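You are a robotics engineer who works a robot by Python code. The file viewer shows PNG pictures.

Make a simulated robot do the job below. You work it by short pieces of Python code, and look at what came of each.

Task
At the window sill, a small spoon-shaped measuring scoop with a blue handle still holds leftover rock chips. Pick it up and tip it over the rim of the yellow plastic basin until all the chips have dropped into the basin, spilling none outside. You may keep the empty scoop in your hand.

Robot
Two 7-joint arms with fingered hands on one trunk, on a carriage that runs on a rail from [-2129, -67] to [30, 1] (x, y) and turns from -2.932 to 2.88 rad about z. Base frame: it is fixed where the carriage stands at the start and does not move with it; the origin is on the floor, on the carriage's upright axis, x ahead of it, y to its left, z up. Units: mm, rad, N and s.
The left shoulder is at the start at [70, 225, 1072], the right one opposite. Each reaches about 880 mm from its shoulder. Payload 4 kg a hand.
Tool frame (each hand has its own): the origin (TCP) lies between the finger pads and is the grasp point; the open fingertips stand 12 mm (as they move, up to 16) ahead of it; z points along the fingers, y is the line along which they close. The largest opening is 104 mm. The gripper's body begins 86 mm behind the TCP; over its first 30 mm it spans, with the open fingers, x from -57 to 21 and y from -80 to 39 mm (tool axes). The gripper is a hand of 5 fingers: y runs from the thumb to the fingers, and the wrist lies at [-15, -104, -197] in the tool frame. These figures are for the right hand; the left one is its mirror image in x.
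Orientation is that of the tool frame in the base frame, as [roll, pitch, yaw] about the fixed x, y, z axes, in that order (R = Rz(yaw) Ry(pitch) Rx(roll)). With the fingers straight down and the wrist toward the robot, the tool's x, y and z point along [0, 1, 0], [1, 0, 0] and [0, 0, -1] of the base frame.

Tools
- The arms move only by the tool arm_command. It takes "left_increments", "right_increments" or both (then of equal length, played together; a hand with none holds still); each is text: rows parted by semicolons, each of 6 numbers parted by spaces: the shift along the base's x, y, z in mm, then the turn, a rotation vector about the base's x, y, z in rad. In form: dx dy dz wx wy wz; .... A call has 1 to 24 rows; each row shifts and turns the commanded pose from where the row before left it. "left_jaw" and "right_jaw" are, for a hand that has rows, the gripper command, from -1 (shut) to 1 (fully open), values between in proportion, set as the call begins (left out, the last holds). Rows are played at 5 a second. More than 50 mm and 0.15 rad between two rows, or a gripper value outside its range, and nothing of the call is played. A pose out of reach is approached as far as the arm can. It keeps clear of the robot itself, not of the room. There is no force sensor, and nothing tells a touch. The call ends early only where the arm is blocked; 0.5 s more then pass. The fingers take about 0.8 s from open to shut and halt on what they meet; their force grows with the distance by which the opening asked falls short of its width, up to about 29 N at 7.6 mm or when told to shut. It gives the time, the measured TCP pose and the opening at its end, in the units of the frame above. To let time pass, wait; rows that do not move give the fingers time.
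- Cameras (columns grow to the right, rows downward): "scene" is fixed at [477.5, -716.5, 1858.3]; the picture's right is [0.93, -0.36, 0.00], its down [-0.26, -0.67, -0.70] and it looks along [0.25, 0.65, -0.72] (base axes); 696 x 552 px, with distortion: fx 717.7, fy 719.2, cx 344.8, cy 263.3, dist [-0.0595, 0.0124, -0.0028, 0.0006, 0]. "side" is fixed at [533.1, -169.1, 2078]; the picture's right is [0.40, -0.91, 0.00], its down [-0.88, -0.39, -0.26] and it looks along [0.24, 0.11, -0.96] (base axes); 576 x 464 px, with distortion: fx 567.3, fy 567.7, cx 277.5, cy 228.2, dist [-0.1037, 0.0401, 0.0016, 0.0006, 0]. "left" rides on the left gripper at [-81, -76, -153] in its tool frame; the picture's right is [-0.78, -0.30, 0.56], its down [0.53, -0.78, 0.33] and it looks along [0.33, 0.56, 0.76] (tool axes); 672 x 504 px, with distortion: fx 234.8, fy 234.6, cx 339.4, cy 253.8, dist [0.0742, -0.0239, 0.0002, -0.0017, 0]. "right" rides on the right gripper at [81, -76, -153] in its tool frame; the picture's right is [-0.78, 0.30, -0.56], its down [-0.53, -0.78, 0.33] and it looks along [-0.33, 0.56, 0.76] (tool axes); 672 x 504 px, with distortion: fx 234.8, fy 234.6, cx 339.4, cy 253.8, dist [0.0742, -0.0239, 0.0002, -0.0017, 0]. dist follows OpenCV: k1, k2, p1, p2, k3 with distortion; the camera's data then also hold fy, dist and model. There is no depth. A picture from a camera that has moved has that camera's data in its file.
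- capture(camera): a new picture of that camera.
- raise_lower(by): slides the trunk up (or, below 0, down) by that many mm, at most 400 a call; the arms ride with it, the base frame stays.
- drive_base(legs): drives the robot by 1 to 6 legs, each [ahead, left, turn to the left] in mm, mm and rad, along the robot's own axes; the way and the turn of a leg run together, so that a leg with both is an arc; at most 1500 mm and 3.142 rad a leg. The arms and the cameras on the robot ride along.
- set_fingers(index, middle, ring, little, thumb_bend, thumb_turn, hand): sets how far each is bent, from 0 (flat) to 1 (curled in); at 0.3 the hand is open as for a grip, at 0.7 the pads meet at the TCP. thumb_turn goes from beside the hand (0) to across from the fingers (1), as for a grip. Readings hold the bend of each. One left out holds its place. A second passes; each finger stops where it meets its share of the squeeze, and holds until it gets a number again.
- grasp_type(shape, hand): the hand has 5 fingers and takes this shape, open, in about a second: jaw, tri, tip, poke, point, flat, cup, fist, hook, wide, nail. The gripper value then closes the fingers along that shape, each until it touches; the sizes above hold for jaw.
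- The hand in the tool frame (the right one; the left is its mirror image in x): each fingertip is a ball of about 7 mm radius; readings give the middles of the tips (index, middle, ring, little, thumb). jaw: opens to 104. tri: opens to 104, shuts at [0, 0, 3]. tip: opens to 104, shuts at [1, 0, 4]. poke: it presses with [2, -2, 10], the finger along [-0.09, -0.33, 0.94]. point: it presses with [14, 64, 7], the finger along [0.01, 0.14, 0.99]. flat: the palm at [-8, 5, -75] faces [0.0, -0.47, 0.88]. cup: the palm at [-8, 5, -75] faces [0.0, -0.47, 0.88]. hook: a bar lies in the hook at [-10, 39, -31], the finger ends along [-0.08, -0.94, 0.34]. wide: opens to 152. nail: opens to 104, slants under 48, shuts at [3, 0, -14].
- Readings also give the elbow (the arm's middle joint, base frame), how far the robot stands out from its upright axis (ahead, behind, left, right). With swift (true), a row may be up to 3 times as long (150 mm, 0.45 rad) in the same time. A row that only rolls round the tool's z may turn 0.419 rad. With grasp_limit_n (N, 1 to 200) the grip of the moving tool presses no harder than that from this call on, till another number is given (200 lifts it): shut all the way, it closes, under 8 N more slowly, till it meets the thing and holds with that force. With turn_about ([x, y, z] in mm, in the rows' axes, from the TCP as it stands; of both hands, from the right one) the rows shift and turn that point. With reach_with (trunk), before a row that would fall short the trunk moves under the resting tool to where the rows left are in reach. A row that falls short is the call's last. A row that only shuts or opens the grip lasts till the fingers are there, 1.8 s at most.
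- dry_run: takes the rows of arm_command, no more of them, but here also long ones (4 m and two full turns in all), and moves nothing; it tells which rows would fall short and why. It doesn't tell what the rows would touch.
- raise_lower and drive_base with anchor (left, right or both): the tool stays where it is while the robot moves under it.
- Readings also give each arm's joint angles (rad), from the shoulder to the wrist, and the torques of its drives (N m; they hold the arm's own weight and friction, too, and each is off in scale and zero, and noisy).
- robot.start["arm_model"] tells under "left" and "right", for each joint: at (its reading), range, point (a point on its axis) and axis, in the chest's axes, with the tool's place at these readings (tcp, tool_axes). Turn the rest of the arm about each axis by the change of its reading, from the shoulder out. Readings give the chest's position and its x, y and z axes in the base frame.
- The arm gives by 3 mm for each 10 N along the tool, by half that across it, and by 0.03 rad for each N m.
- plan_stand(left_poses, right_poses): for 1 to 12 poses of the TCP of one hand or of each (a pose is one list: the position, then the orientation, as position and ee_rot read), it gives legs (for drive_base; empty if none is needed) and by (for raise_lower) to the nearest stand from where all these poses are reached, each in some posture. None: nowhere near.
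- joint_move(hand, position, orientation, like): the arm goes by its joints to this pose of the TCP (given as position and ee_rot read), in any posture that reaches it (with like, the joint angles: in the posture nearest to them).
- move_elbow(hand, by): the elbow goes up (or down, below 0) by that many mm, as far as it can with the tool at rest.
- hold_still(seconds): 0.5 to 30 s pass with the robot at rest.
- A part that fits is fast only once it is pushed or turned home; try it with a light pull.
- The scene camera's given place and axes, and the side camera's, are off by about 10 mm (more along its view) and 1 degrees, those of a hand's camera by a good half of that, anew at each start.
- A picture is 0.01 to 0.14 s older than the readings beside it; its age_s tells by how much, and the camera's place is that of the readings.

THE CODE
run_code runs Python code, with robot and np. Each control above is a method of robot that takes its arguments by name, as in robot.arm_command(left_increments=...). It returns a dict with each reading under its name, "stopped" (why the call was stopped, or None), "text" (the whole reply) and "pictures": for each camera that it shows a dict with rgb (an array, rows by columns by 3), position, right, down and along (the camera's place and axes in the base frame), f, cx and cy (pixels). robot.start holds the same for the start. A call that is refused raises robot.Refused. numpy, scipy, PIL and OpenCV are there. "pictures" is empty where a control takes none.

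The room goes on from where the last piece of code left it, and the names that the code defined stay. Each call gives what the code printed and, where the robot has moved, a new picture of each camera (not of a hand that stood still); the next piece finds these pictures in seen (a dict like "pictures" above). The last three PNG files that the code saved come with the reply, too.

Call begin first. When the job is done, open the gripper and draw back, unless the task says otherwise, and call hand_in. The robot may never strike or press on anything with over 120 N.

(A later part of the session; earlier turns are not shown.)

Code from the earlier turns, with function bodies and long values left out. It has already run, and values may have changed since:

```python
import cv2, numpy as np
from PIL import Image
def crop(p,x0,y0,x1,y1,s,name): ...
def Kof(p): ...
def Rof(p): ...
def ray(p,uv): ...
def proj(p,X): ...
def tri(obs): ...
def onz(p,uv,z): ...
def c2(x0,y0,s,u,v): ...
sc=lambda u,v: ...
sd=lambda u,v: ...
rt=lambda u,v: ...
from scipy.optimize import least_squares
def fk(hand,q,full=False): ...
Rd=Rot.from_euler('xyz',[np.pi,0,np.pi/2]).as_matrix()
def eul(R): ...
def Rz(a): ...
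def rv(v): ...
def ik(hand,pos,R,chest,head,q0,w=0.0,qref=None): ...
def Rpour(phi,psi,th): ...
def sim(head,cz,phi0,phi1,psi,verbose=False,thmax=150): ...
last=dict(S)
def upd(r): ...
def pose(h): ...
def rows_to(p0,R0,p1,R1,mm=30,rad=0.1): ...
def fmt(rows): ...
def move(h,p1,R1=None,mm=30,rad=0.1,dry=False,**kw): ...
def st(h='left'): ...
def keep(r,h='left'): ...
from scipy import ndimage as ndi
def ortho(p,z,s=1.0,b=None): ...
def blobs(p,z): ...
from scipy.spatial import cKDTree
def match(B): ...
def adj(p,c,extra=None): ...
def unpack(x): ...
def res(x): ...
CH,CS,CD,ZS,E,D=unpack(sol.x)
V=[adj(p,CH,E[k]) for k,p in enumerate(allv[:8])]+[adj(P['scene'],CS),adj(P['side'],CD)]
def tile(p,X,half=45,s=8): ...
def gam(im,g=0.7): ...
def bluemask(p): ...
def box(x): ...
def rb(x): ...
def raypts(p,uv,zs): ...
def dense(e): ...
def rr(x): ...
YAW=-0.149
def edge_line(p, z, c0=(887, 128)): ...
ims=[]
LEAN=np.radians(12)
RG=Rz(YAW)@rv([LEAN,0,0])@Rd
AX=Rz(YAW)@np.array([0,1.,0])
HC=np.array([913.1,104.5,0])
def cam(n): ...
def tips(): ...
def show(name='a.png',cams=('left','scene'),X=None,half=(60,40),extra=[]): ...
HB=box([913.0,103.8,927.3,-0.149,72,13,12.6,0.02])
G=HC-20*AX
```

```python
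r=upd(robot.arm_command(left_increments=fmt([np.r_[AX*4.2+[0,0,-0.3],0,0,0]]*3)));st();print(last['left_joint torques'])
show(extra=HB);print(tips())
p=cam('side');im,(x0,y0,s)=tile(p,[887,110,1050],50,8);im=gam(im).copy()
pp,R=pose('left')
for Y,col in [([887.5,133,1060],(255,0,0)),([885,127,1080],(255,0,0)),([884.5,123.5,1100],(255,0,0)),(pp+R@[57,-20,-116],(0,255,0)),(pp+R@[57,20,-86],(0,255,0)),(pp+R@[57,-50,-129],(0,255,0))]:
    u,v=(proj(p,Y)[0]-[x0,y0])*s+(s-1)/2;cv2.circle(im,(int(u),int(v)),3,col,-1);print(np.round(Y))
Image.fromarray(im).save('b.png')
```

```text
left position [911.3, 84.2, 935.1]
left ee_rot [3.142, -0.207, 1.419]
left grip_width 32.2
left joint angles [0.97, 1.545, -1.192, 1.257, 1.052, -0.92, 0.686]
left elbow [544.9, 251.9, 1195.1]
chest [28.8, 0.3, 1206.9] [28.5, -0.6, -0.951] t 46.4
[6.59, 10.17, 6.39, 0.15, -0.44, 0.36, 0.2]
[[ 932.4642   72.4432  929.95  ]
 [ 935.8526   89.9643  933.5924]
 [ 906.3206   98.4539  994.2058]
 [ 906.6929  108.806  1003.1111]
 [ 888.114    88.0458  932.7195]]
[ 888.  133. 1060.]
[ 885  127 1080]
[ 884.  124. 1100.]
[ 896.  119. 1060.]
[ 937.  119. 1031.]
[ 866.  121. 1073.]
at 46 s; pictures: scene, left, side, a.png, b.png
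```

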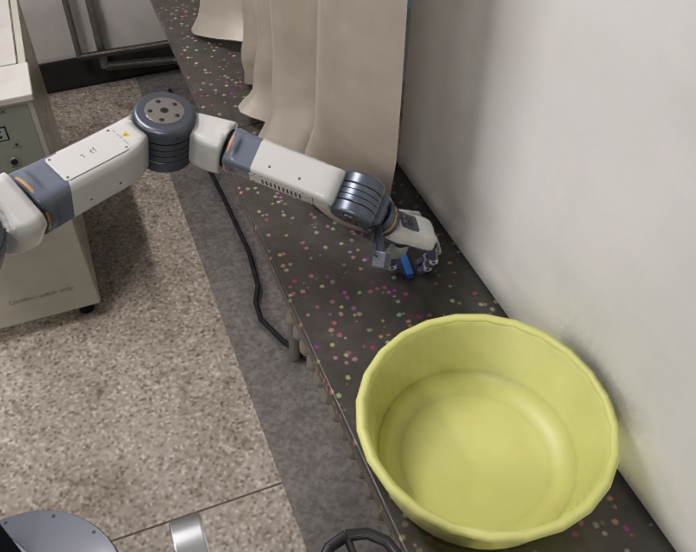

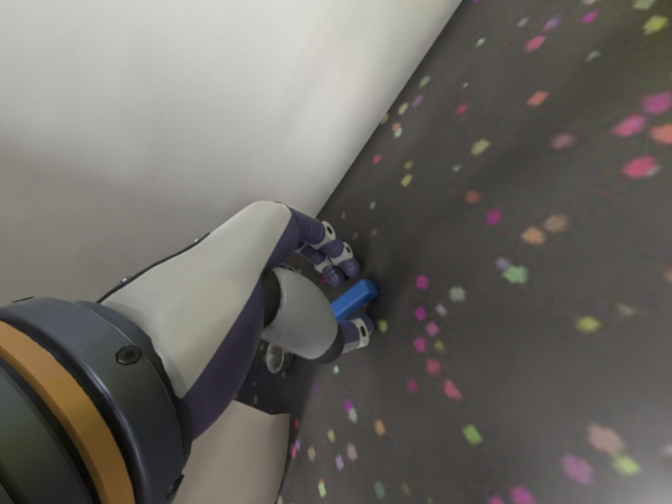

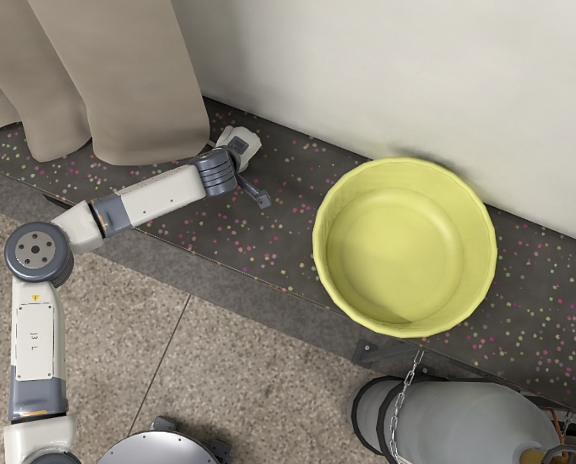

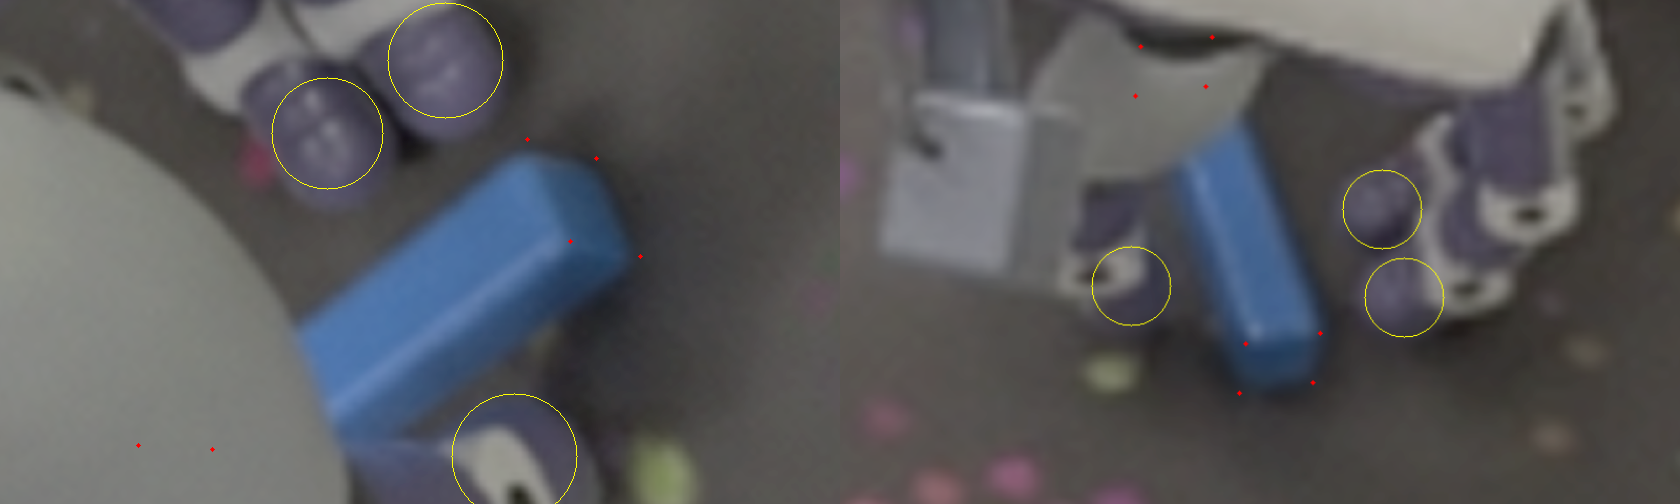

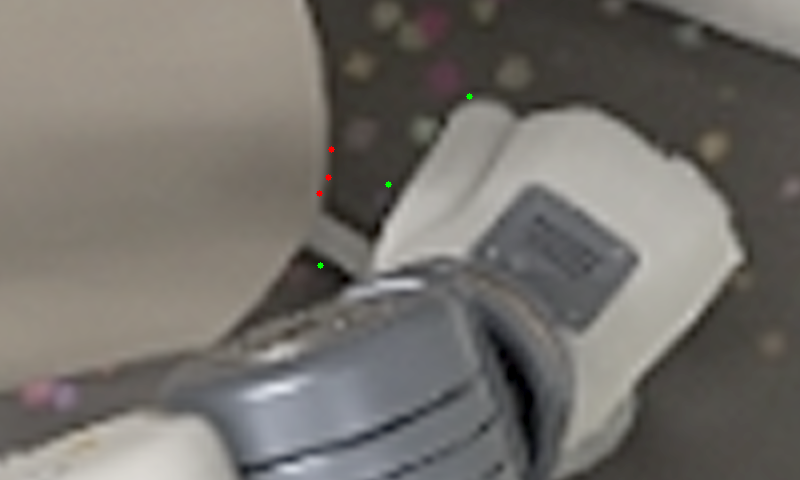

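```python
D3=np.c_[D,np.full(len(D),ZS)]
def locate():
    p=cam('left');B=blobs(p,ZS)
    d,i=cKDTree(D).query(B[:,:2]);m=d<3.5
    f=lambda e:(proj(adj(p,np.zeros(6),e),D3[i[m]])-B[m,2:4]).ravel()
    s=least_squares(f,np.zeros(6),loss='soft_l1',f_scale=.5,x_scale=[1,1,1,.004,.004,.004])
    e=s.x;pp,R=pose('left');c=p['position']
    t=c+e[:3]+rv(e[3:])@(pp-c)
    print('n',m.sum(),'rms',np.std(s.fun).round(2),'tcp by dots',t,'reading',pp,'drot',e[3:]);return t
t=locate()
LEAN=np.radians(10.5);RG=Rz(YAW)@rv([LEAN,0,0])@Rd
G=HC-19.5*AX;G[2]=932.8;print(G)
p0,R0=pose('left')
r=upd(robot.arm_command(left_increments=fmt(rows_to(t,R0,G,RG,1,0.01))));st();t=locate();print(tips())
```

```text
n 41 rms 0.42 tcp by dots [912.5363  84.1456 934.728 ] reading [911.3  84.2 935.1] drot [-0.0017  0.0009  0.0006]
[910.2052  85.2161 932.8   ]
left position [909.4, 86.9, 934.4]
left ee_rot [-3.142, -0.184, 1.42]
left grip_width 32.4
left joint angles [0.963, 1.559, -1.196, 1.264, 1.075, -0.901, 0.689]
left elbow [541.9, 253.9, 1201.6]
chest [28.4, 0.3, 1207.0] [28.5, -0.5, -0.951] t 47.4
n 40 rms 0.19 tcp by dots [910.5339  86.5671 933.1382] reading [909.4  86.9 934.4] drot [-0.0009  0.0001 -0.0024]
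[[ 932.2481   74.8309  928.1493]
 [ 933.9434   92.6483  932.6951]
 [ 904.5658  102.4971  993.1777]
 [ 904.9528  113.0503 1001.8431]
 [ 886.2043   90.6716  931.9945]]
at 47 s; pictures: scene, side
```

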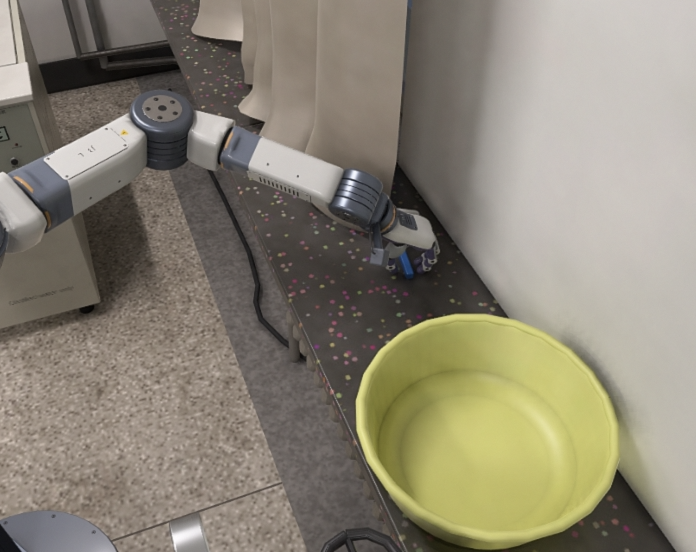

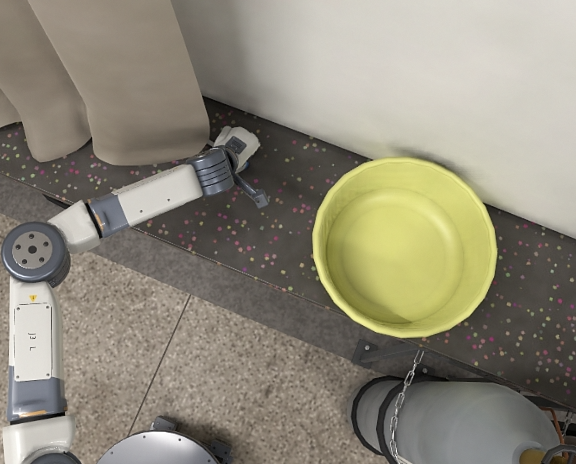

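```python
r=upd(robot.arm_command(left_increments='0 0 -0.6 0 0 0'))
show('b.png',extra=HB,X=[915,120,930],half=(70,42))
r=upd(robot.arm_command(left_increments='0 0 0 0 0 0',left_jaw=-0.55,grasp_limit_n=4));print(last['left_grip_width'],last['left_fingertips'])
r=upd(robot.arm_command(left_increments='0 0 0 0 0 0',left_jaw=-1,grasp_limit_n=4));print(last['left_grip_width'],last['left_fingertips'])
r=upd(robot.hold_still(seconds=1.0));print(last['left_grip_width'],last['left_fingertips']);st()
show('a.png',extra=HB,X=[915,120,930],half=(70,42));print(tips())
```

```text
23.0 [[-9.3, 19.6, 4.3], [9.6, 17.5, 2.8], [23.9, -7.2, -60.1], [36.1, -7.4, -66.2], [-0.5, -17.3, 2.9]]
10.1 [[-9.0, 13.0, 3.8], [7.1, 11.6, 4.6], [25.3, -6.8, -56.0], [36.5, -7.9, -62.8], [-0.8, -12.3, 3.1]]
9.6 [[-7.8, 12.9, 5.1], [8.2, 11.8, 4.0], [25.5, -5.7, -62.2], [36.1, -6.0, -68.5], [-0.8, -12.3, 3.1]]
left position [909.5, 86.5, 934.8]
left ee_rot [3.137, -0.183, 1.423]
left grip_width 9.6
left joint angles [0.962, 1.56, -1.196, 1.265, 1.075, -0.895, 0.695]
left elbow [542.5, 253.9, 1201.9]
chest [28.3, 0.2, 1206.9] [28.5, -0.5, -0.951] t 51.4
[[ 921.288    77.9181  928.424 ]
 [ 922.4825   93.4451  932.4124]
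 [ 905.6059  100.9913 1000.5755]
 [ 906.6467  110.2154 1008.6979]
 [ 897.3171   88.0993  931.5507]]
at 51 s; pictures: scene, left, side, b.png, a.png
```

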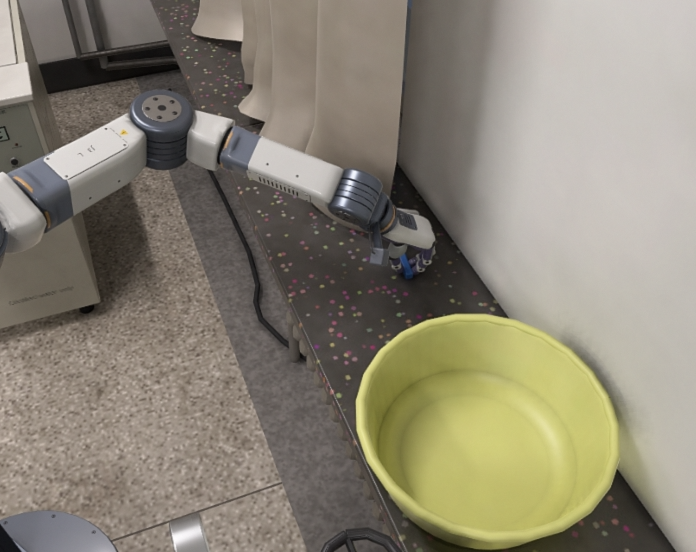

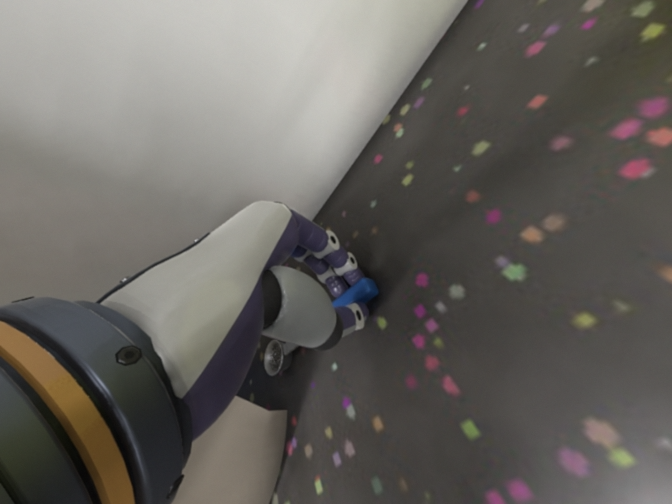

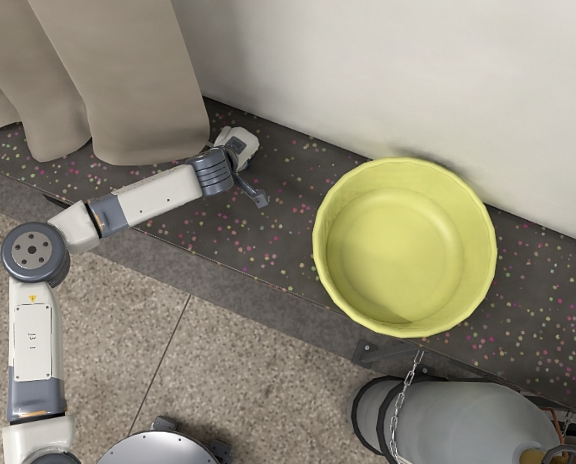

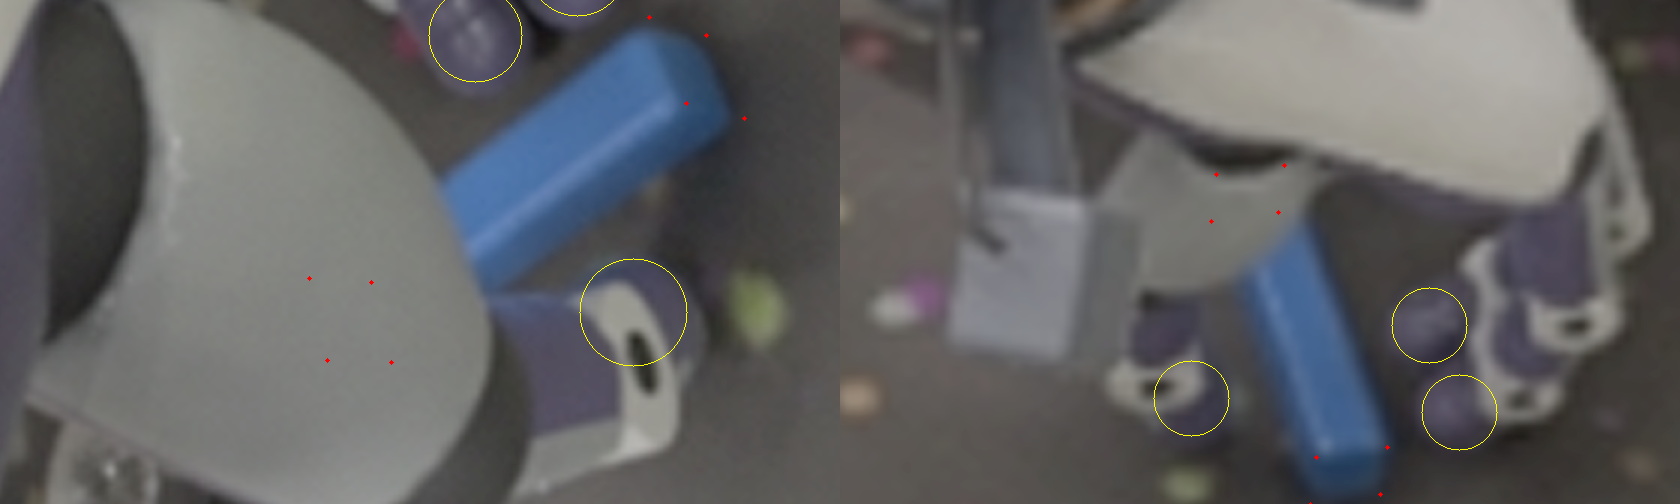

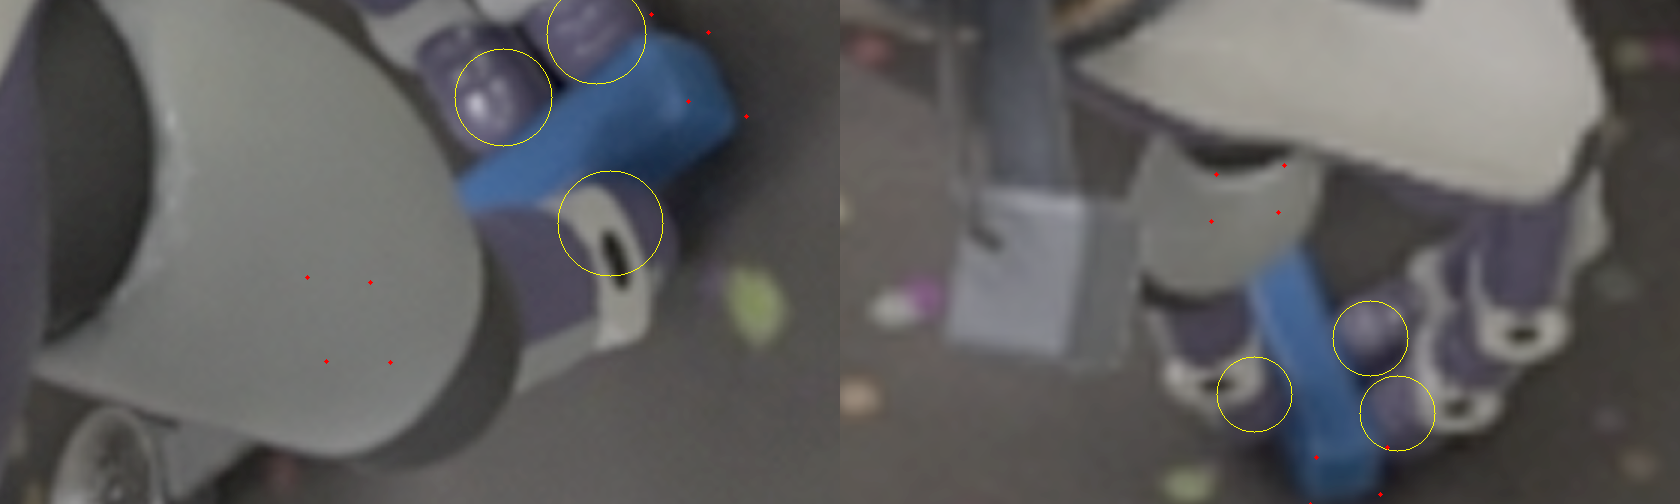

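```python
def avg(n,k=4):
    ps=[cam(n) for _ in range(k)];p=dict(ps[0]);p['rgb']=np.mean([q['rgb'] for q in ps],0).astype(np.uint8);return p
pl=avg('left');t=locate()
im=cv2.resize(pl['rgb'][250:400,240:400],None,fx=7,fy=7,interpolation=cv2.INTER_CUBIC)
Image.fromarray(gam(im)).save('a.png')
```

```text
n 43 rms 0.51 tcp by dots [909.6616  85.2796 935.2485] reading [909.5  86.5 934.8] drot [ 0.     -0.0008  0.0011]
at 53 s; pictures: a.png
```

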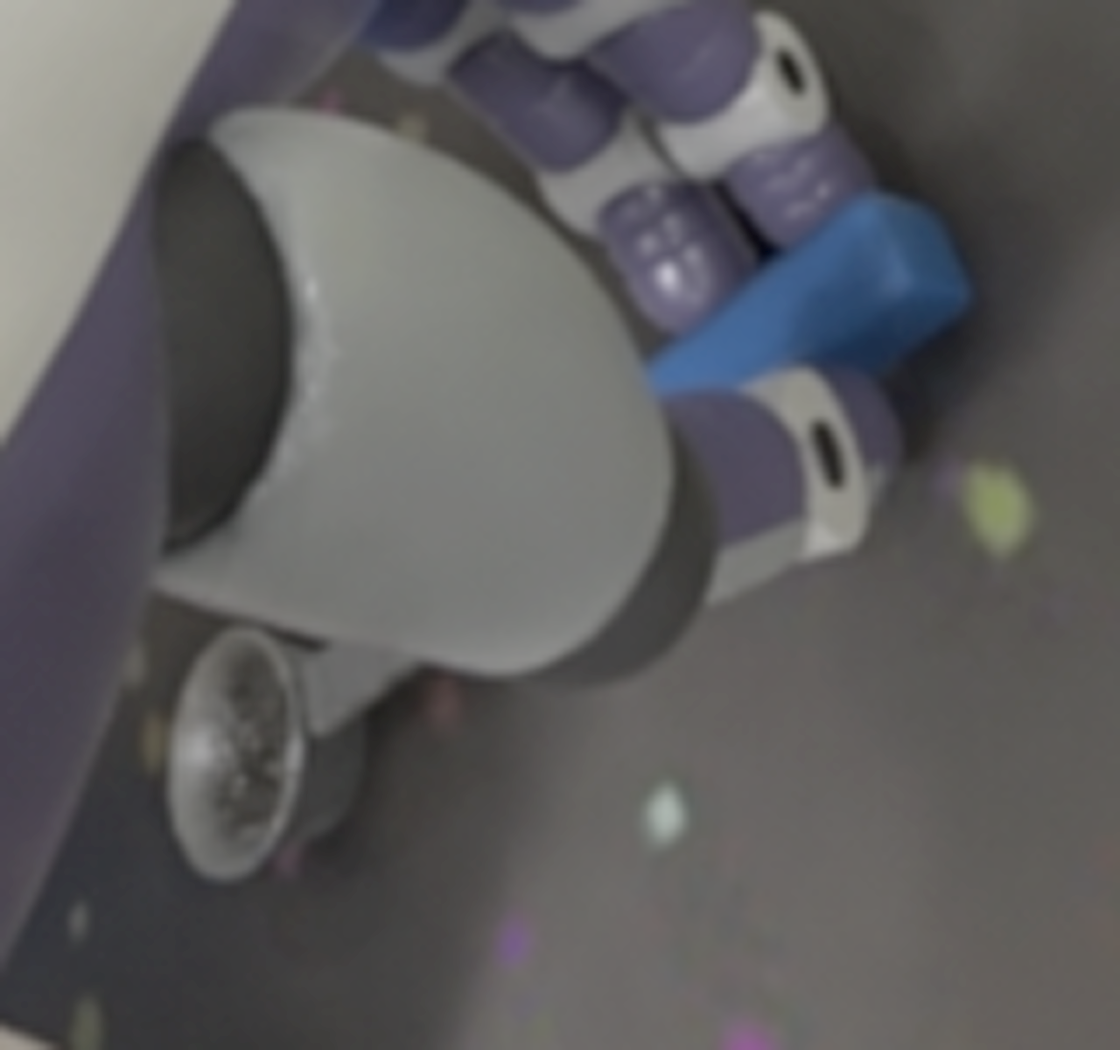

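```python
def circ(c,n,r,N=200):
    n=n/np.linalg.norm(n);a=np.cross(n,[1,0,0]);a/=np.linalg.norm(a);b=np.cross(n,a);t=np.linspace(0,2*np.pi,N)
    return c+r*(np.cos(t)[:,None]*a+np.sin(t)[:,None]*b)
def dcurve(uv,pts):
    a=uv[:-1];d=uv[1:]-a;o=[]
    for q in pts:
        t=np.clip(((q-a)*d).sum(1)/(d*d).sum(1),0,1);e=q-(a+t[:,None]*d);i=np.argmin((e*e).sum(1))
        o.append((d[i,0]*e[i,1]-d[i,1]*e[i,0])/np.linalg.norm(d[i]))
    return np.array(o)
# rim points picked in the rectified pictures (z=931, 4 px/mm)
def fromo(k,pts): return proj(V[k],[[965-v/4,240-u/4,931] for u,v in pts])
r3=fromo(3,[(88,140),(108,92),(155,73),(205,92),(226,140),(207,190),(160,209),(110,190)])
r8=fromo(8,[(90,140),(110,95),(155,75),(203,95),(158,209),(108,188)])
f=lambda x:np.r_[dcurve(proj(V[3],circ(x[:3],np.array([0,-0.04,1.]),x[3])),r3),dcurve(proj(V[8],circ(x[:3],np.array([0,-0.04,1.]),x[3])),r8)]
s=least_squares(f,[925,195,938,16]);print(s.x,np.std(s.fun))
now=np.array([c2(240,250,7,u,v) for u,v in [(245,627),(205,645),(178,700),(167,770),(178,840),(222,880),(268,858),(298,795),(306,735),(292,665)]])
for rad in (15,15.5,16,16.5):
    f=lambda x:dcurve(proj(pl,circ(x[:3],np.array([x[3],x[4],1.]),rad)),now)
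    s=least_squares(f,[925,195,938,0,0]);print(rad,s.x,np.std(s.fun))
```

```text
[926.4982 194.8232 936.77    16.4589] 0.10754004780788332
15 [916.0538 186.1703 943.2718  -0.0462  -0.0506] 0.11703710117536456
15.5 [919.3309 192.3729 938.9733  -0.0462  -0.0506] 0.11703710104934259
16 [922.608  198.5755 934.6748  -0.0462  -0.0506] 0.11703710088740474
16.5 [925.8851 204.7781 930.3763  -0.0462  -0.0506] 0.11703710108767586
at 53 s; pictures: none, as the robot has not moved
```

```python
def zoom(p,name=None,s=5,box=(220,230,400,410)):
    x0,y0,x1,y1=box;im=gam(cv2.resize(p['rgb'][y0:y1,x0:x1],None,fx=s,fy=s,interpolation=cv2.INTER_CUBIC))
    if name: Image.fromarray(im).save(name)
    return im
r=upd(robot.arm_command(left_increments='0 0 0 0 0 0;0 0 0 0 0 0',left_jaw=-1,grasp_limit_n=10));print(last['left_grip_width'],last['left_fingertips'])
a=zoom(cam('left'))
r=upd(robot.arm_command(left_increments='0 0 1.5 0 0 0;0 0 1.5 0 0 0;0 0 1.5 0 0 0;0 0 1.5 0 0 0'));print(last['left_grip_width'],last['left_fingertips']);st()
b=zoom(cam('left'));Image.fromarray(np.hstack([a,b])).save('a.png')
```

```text
7.9 [[-9.8, 12.2, 4.1], [8.7, 10.5, 4.0], [25.3, -4.7, -64.8], [36.6, -4.8, -69.4], [0.1, -11.8, 2.9]]
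5.5 [[-8.3, 12.8, 4.9], [8.5, 10.8, 4.4], [25.1, -4.0, -65.4], [37.2, -5.2, -71.2], [0.9, -12.9, 3.2]]
left position [907.6, 86.6, 935.8]
left ee_rot [-3.136, -0.187, 1.421]
left grip_width 5.5
left joint angles [0.965, 1.562, -1.19, 1.269, 1.079, -0.915, 0.684]
left elbow [542.1, 251.7, 1203.2]
chest [29.2, 0.4, 1206.9] [28.5, -0.5, -0.951] t 55.1
at 55 s; pictures: scene, left, side, a.png
```

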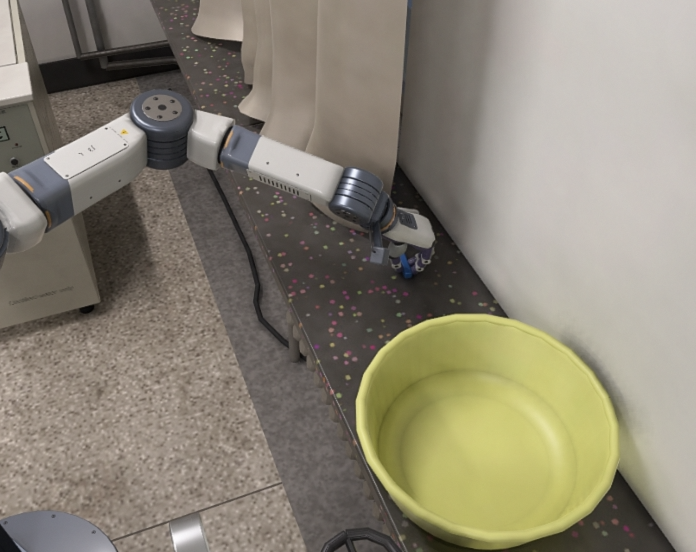

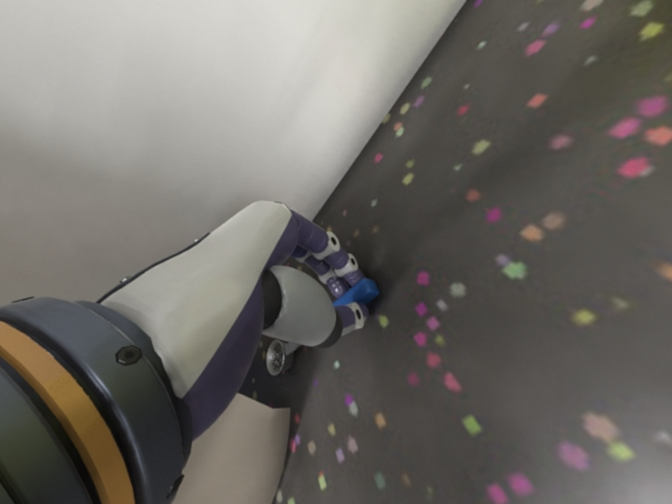

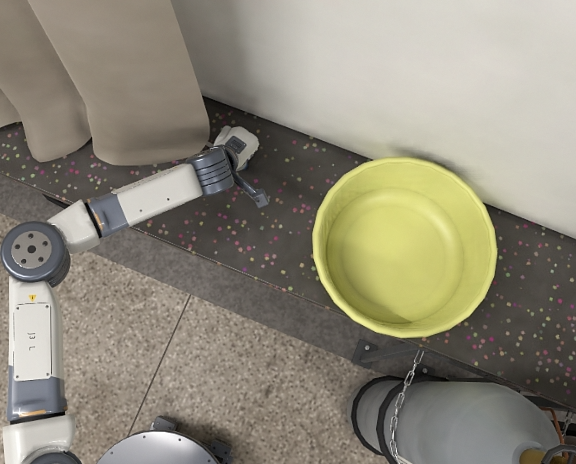

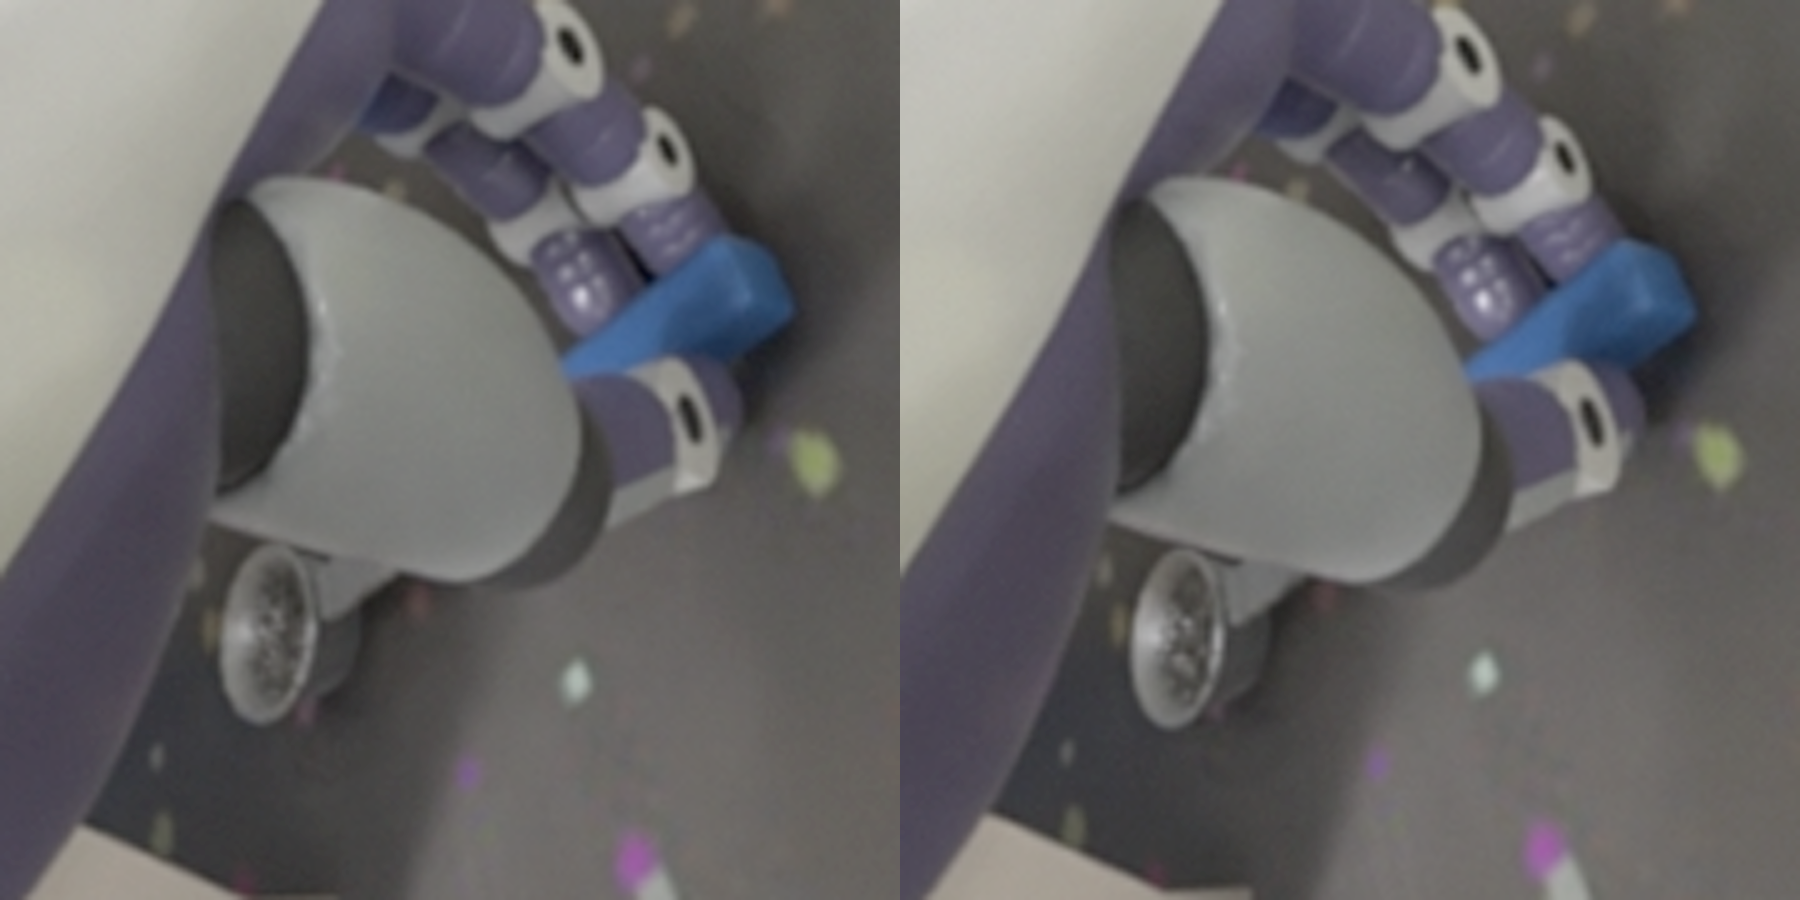

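```python
r=upd(robot.arm_command(left_increments='0 0 1.5 0 0 0;0 0 1.5 0 0 0;0 0 1 0 0 0;0 0 1 0 0 0'));print(last['left_grip_width'],last['left_fingertips'],last['left_bend']);st()
a=zoom(cam('left'));t=locate()
r=upd(robot.hold_still(seconds=1.5));print(last['left_grip_width'],last['left_fingertips'],last['left_bend'])
b=zoom(cam('left'));Image.fromarray(np.hstack([a,b])).save('a.png')
```

```text
6.1 [[-8.3, 12.8, 4.9], [8.5, 10.8, 4.4], [25.1, -4.0, -65.4], [37.2, -5.2, -71.2], [-0.8, -12.4, 4.0]] [0.65, 0.67, 1.0, 1.0, 0.68, 1.0]
left position [910.0, 86.3, 941.8]
left ee_rot [-3.136, -0.187, 1.421]
left grip_width 6.1
left joint angles [0.972, 1.564, -1.18, 1.269, 1.082, -0.925, 0.674]
left elbow [539.5, 254.1, 1199.6]
chest [29.3, 0.4, 1206.9] [28.5, -0.5, -0.951] t 56.8
n 42 rms 0.34 tcp by dots [910.5112  85.472  942.0523] reading [910.   86.3 941.8] drot [-0.0011 -0.001   0.0003]
6.1 [[-8.3, 12.8, 4.9], [8.5, 10.8, 4.4], [25.1, -4.0, -65.4], [37.2, -5.2, -71.2], [-0.8, -12.4, 4.0]] [0.65, 0.67, 1.0, 1.0, 0.68, 1.0]
at 58 s; pictures: scene, left, side, a.png
```

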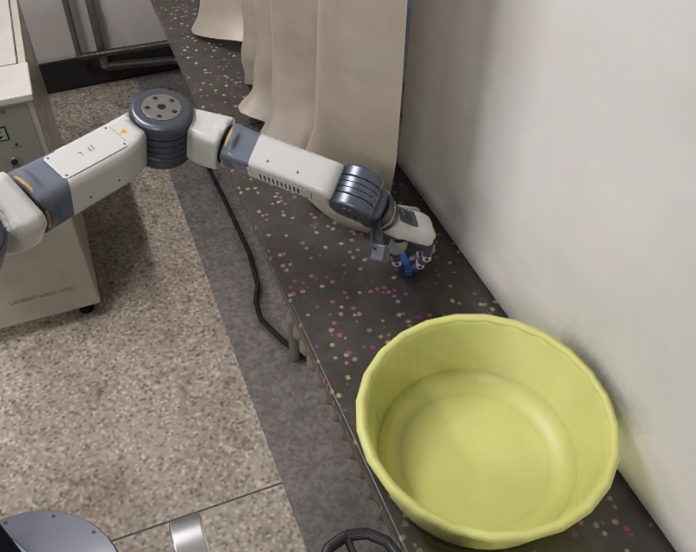

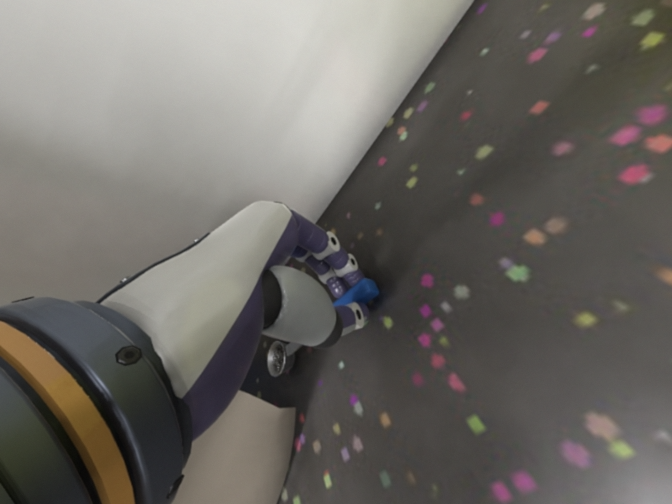

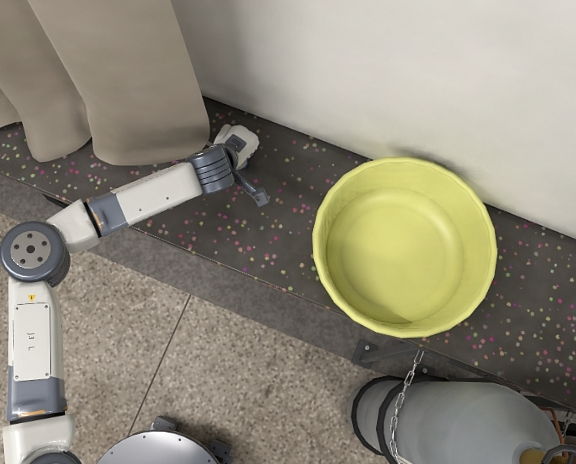

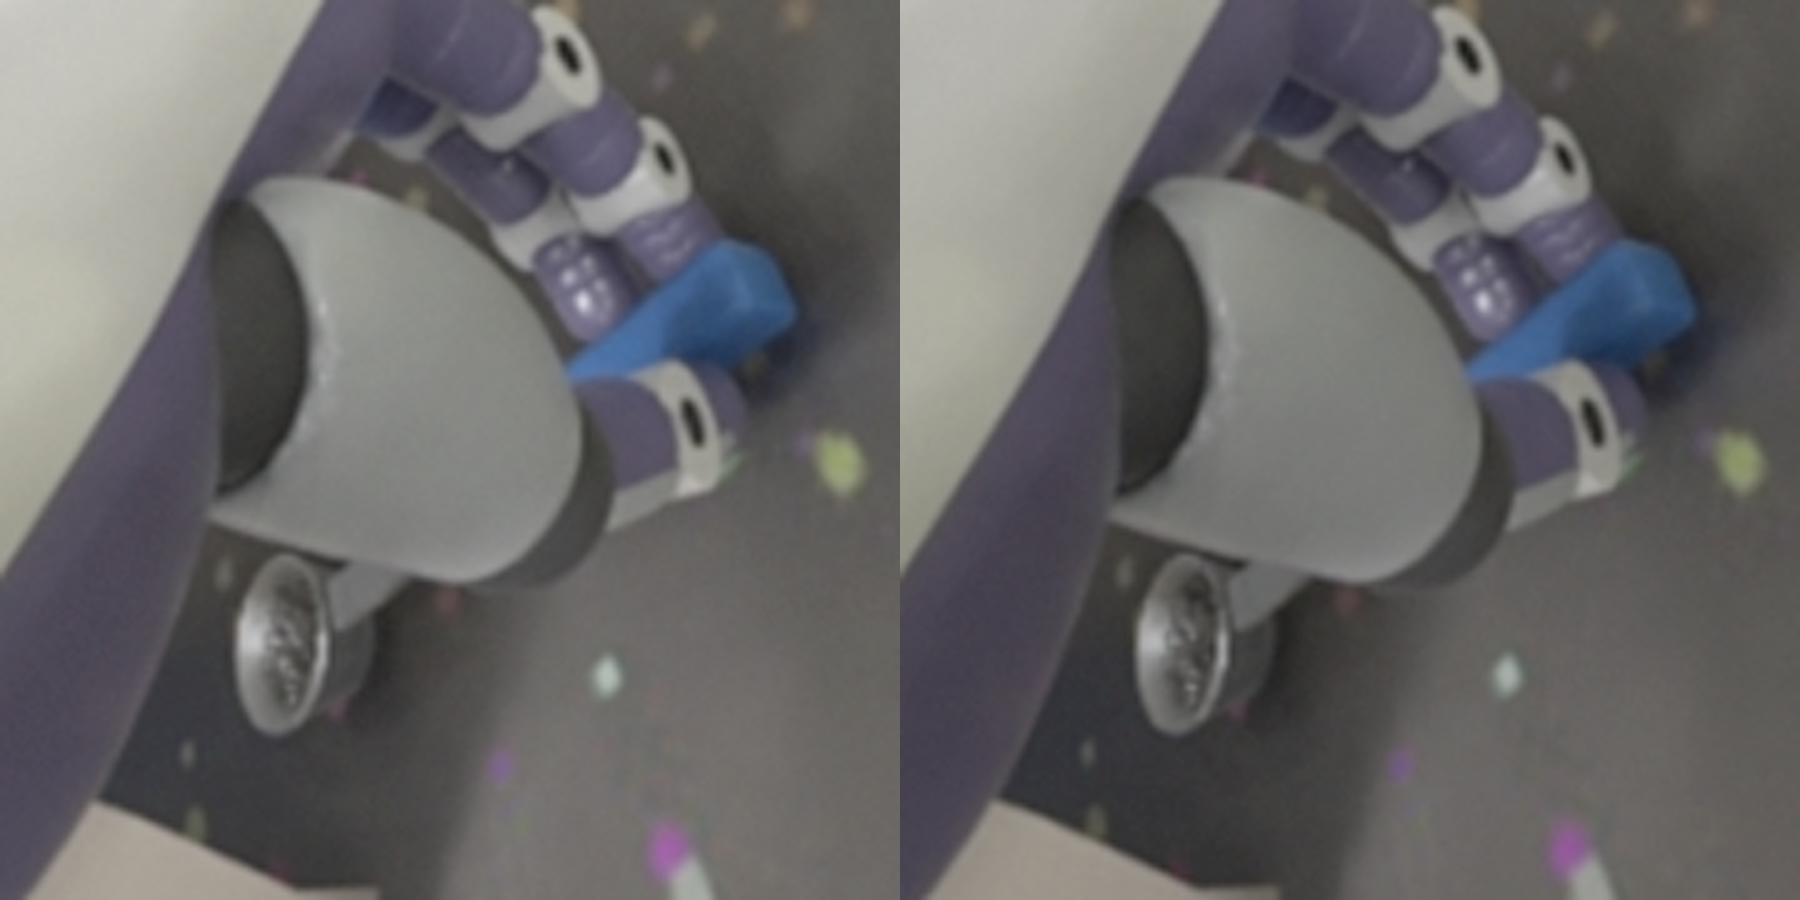

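```python
def ease(total,n):
    s=(1-np.cos(np.linspace(0,np.pi,n+1)))/2;return [np.array(total,float)*d for d in np.diff(s)]
a=zoom(cam('left'))
r=upd(robot.arm_command(left_increments=fmt(ease([4,-50,6,0,0,0],14))));print(last['left_grip_width'],last['left_fingertips']);st()
pl=avg('left',3);b=zoom(pl);Image.fromarray(np.hstack([a,b])).save('a.png')
```

```text
3.6 [[-7.9, 7.5, 3.5], [8.5, 5.8, 1.8], [25.2, -3.9, -62.3], [36.4, -6.0, -68.1], [-0.4, -5.3, 1.0]]
left position [911.9, 36.1, 947.6]
left ee_rot [-3.136, -0.187, 1.421]
left grip_width 3.6
left joint angles [1.019, 1.454, -1.131, 1.241, 0.997, -1.031, 0.702]
left elbow [557.5, 226.1, 1181.3]
chest [29.0, 0.5, 1206.9] [28.5, -0.5, -0.951] t 61.7
at 62 s; pictures: scene, left, side, a.png
```

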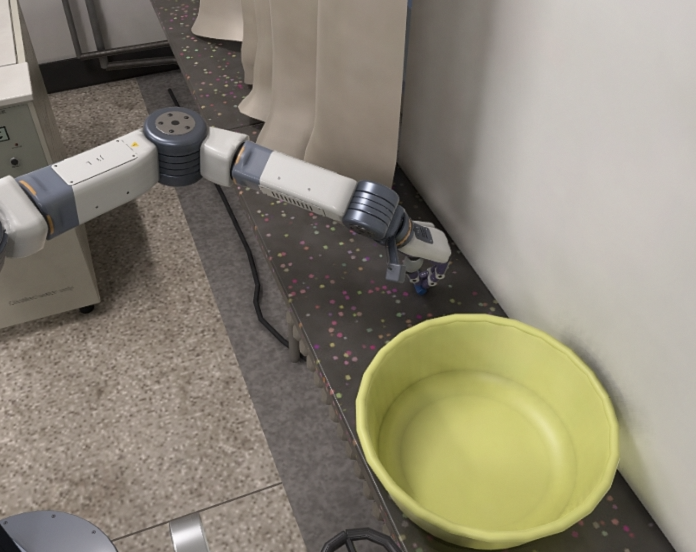

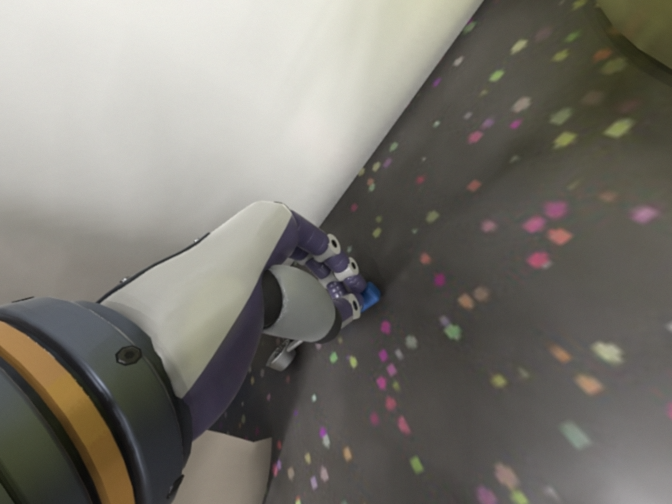

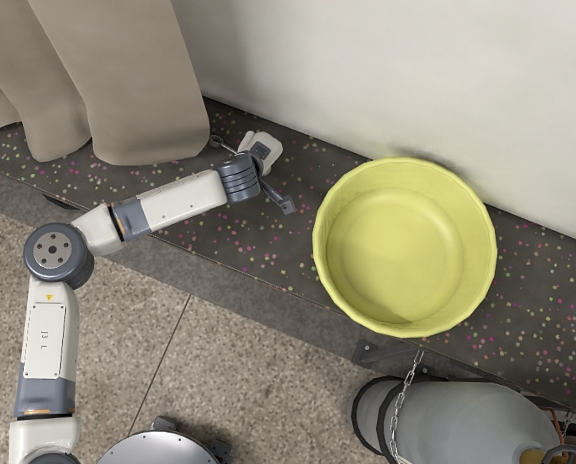

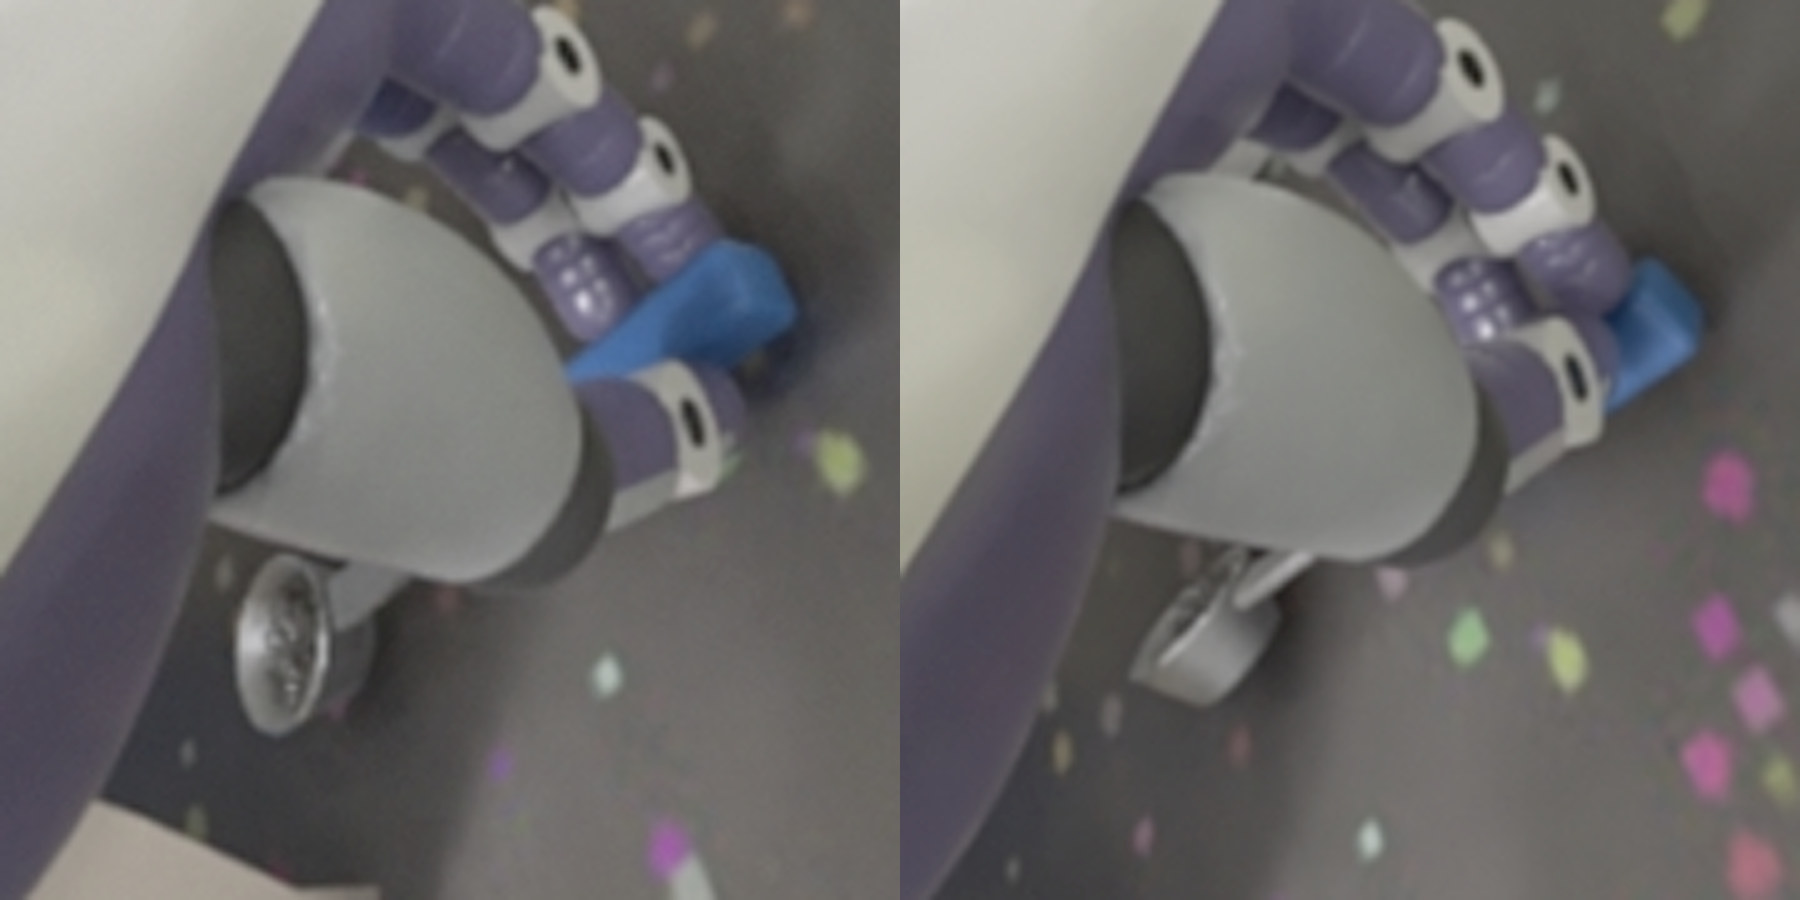

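```python
print(tips())
pl=avg('left',3);ps=avg('side',4);pc=avg('scene',4)
zoom(pl,'a.png',s=6,box=(220,240,400,420))
im,_=tile(ps,[925,130,930],30,14);im2,_=tile(pc,[920,70,930],40,10)
Image.fromarray(gam(im)).save('b.png');Image.fromarray(gam(im2)).save('c.png')
```

```text
[[ 918.2364   27.9594  942.6512]
 [ 918.9222   43.8311  947.3798]
 [ 910.3544   49.657  1013.5193]
 [ 909.7911   59.7787 1021.3119]
 [ 906.6222   36.6815  946.5722]]
at 63 s; pictures: a.png, b.png, c.png
```

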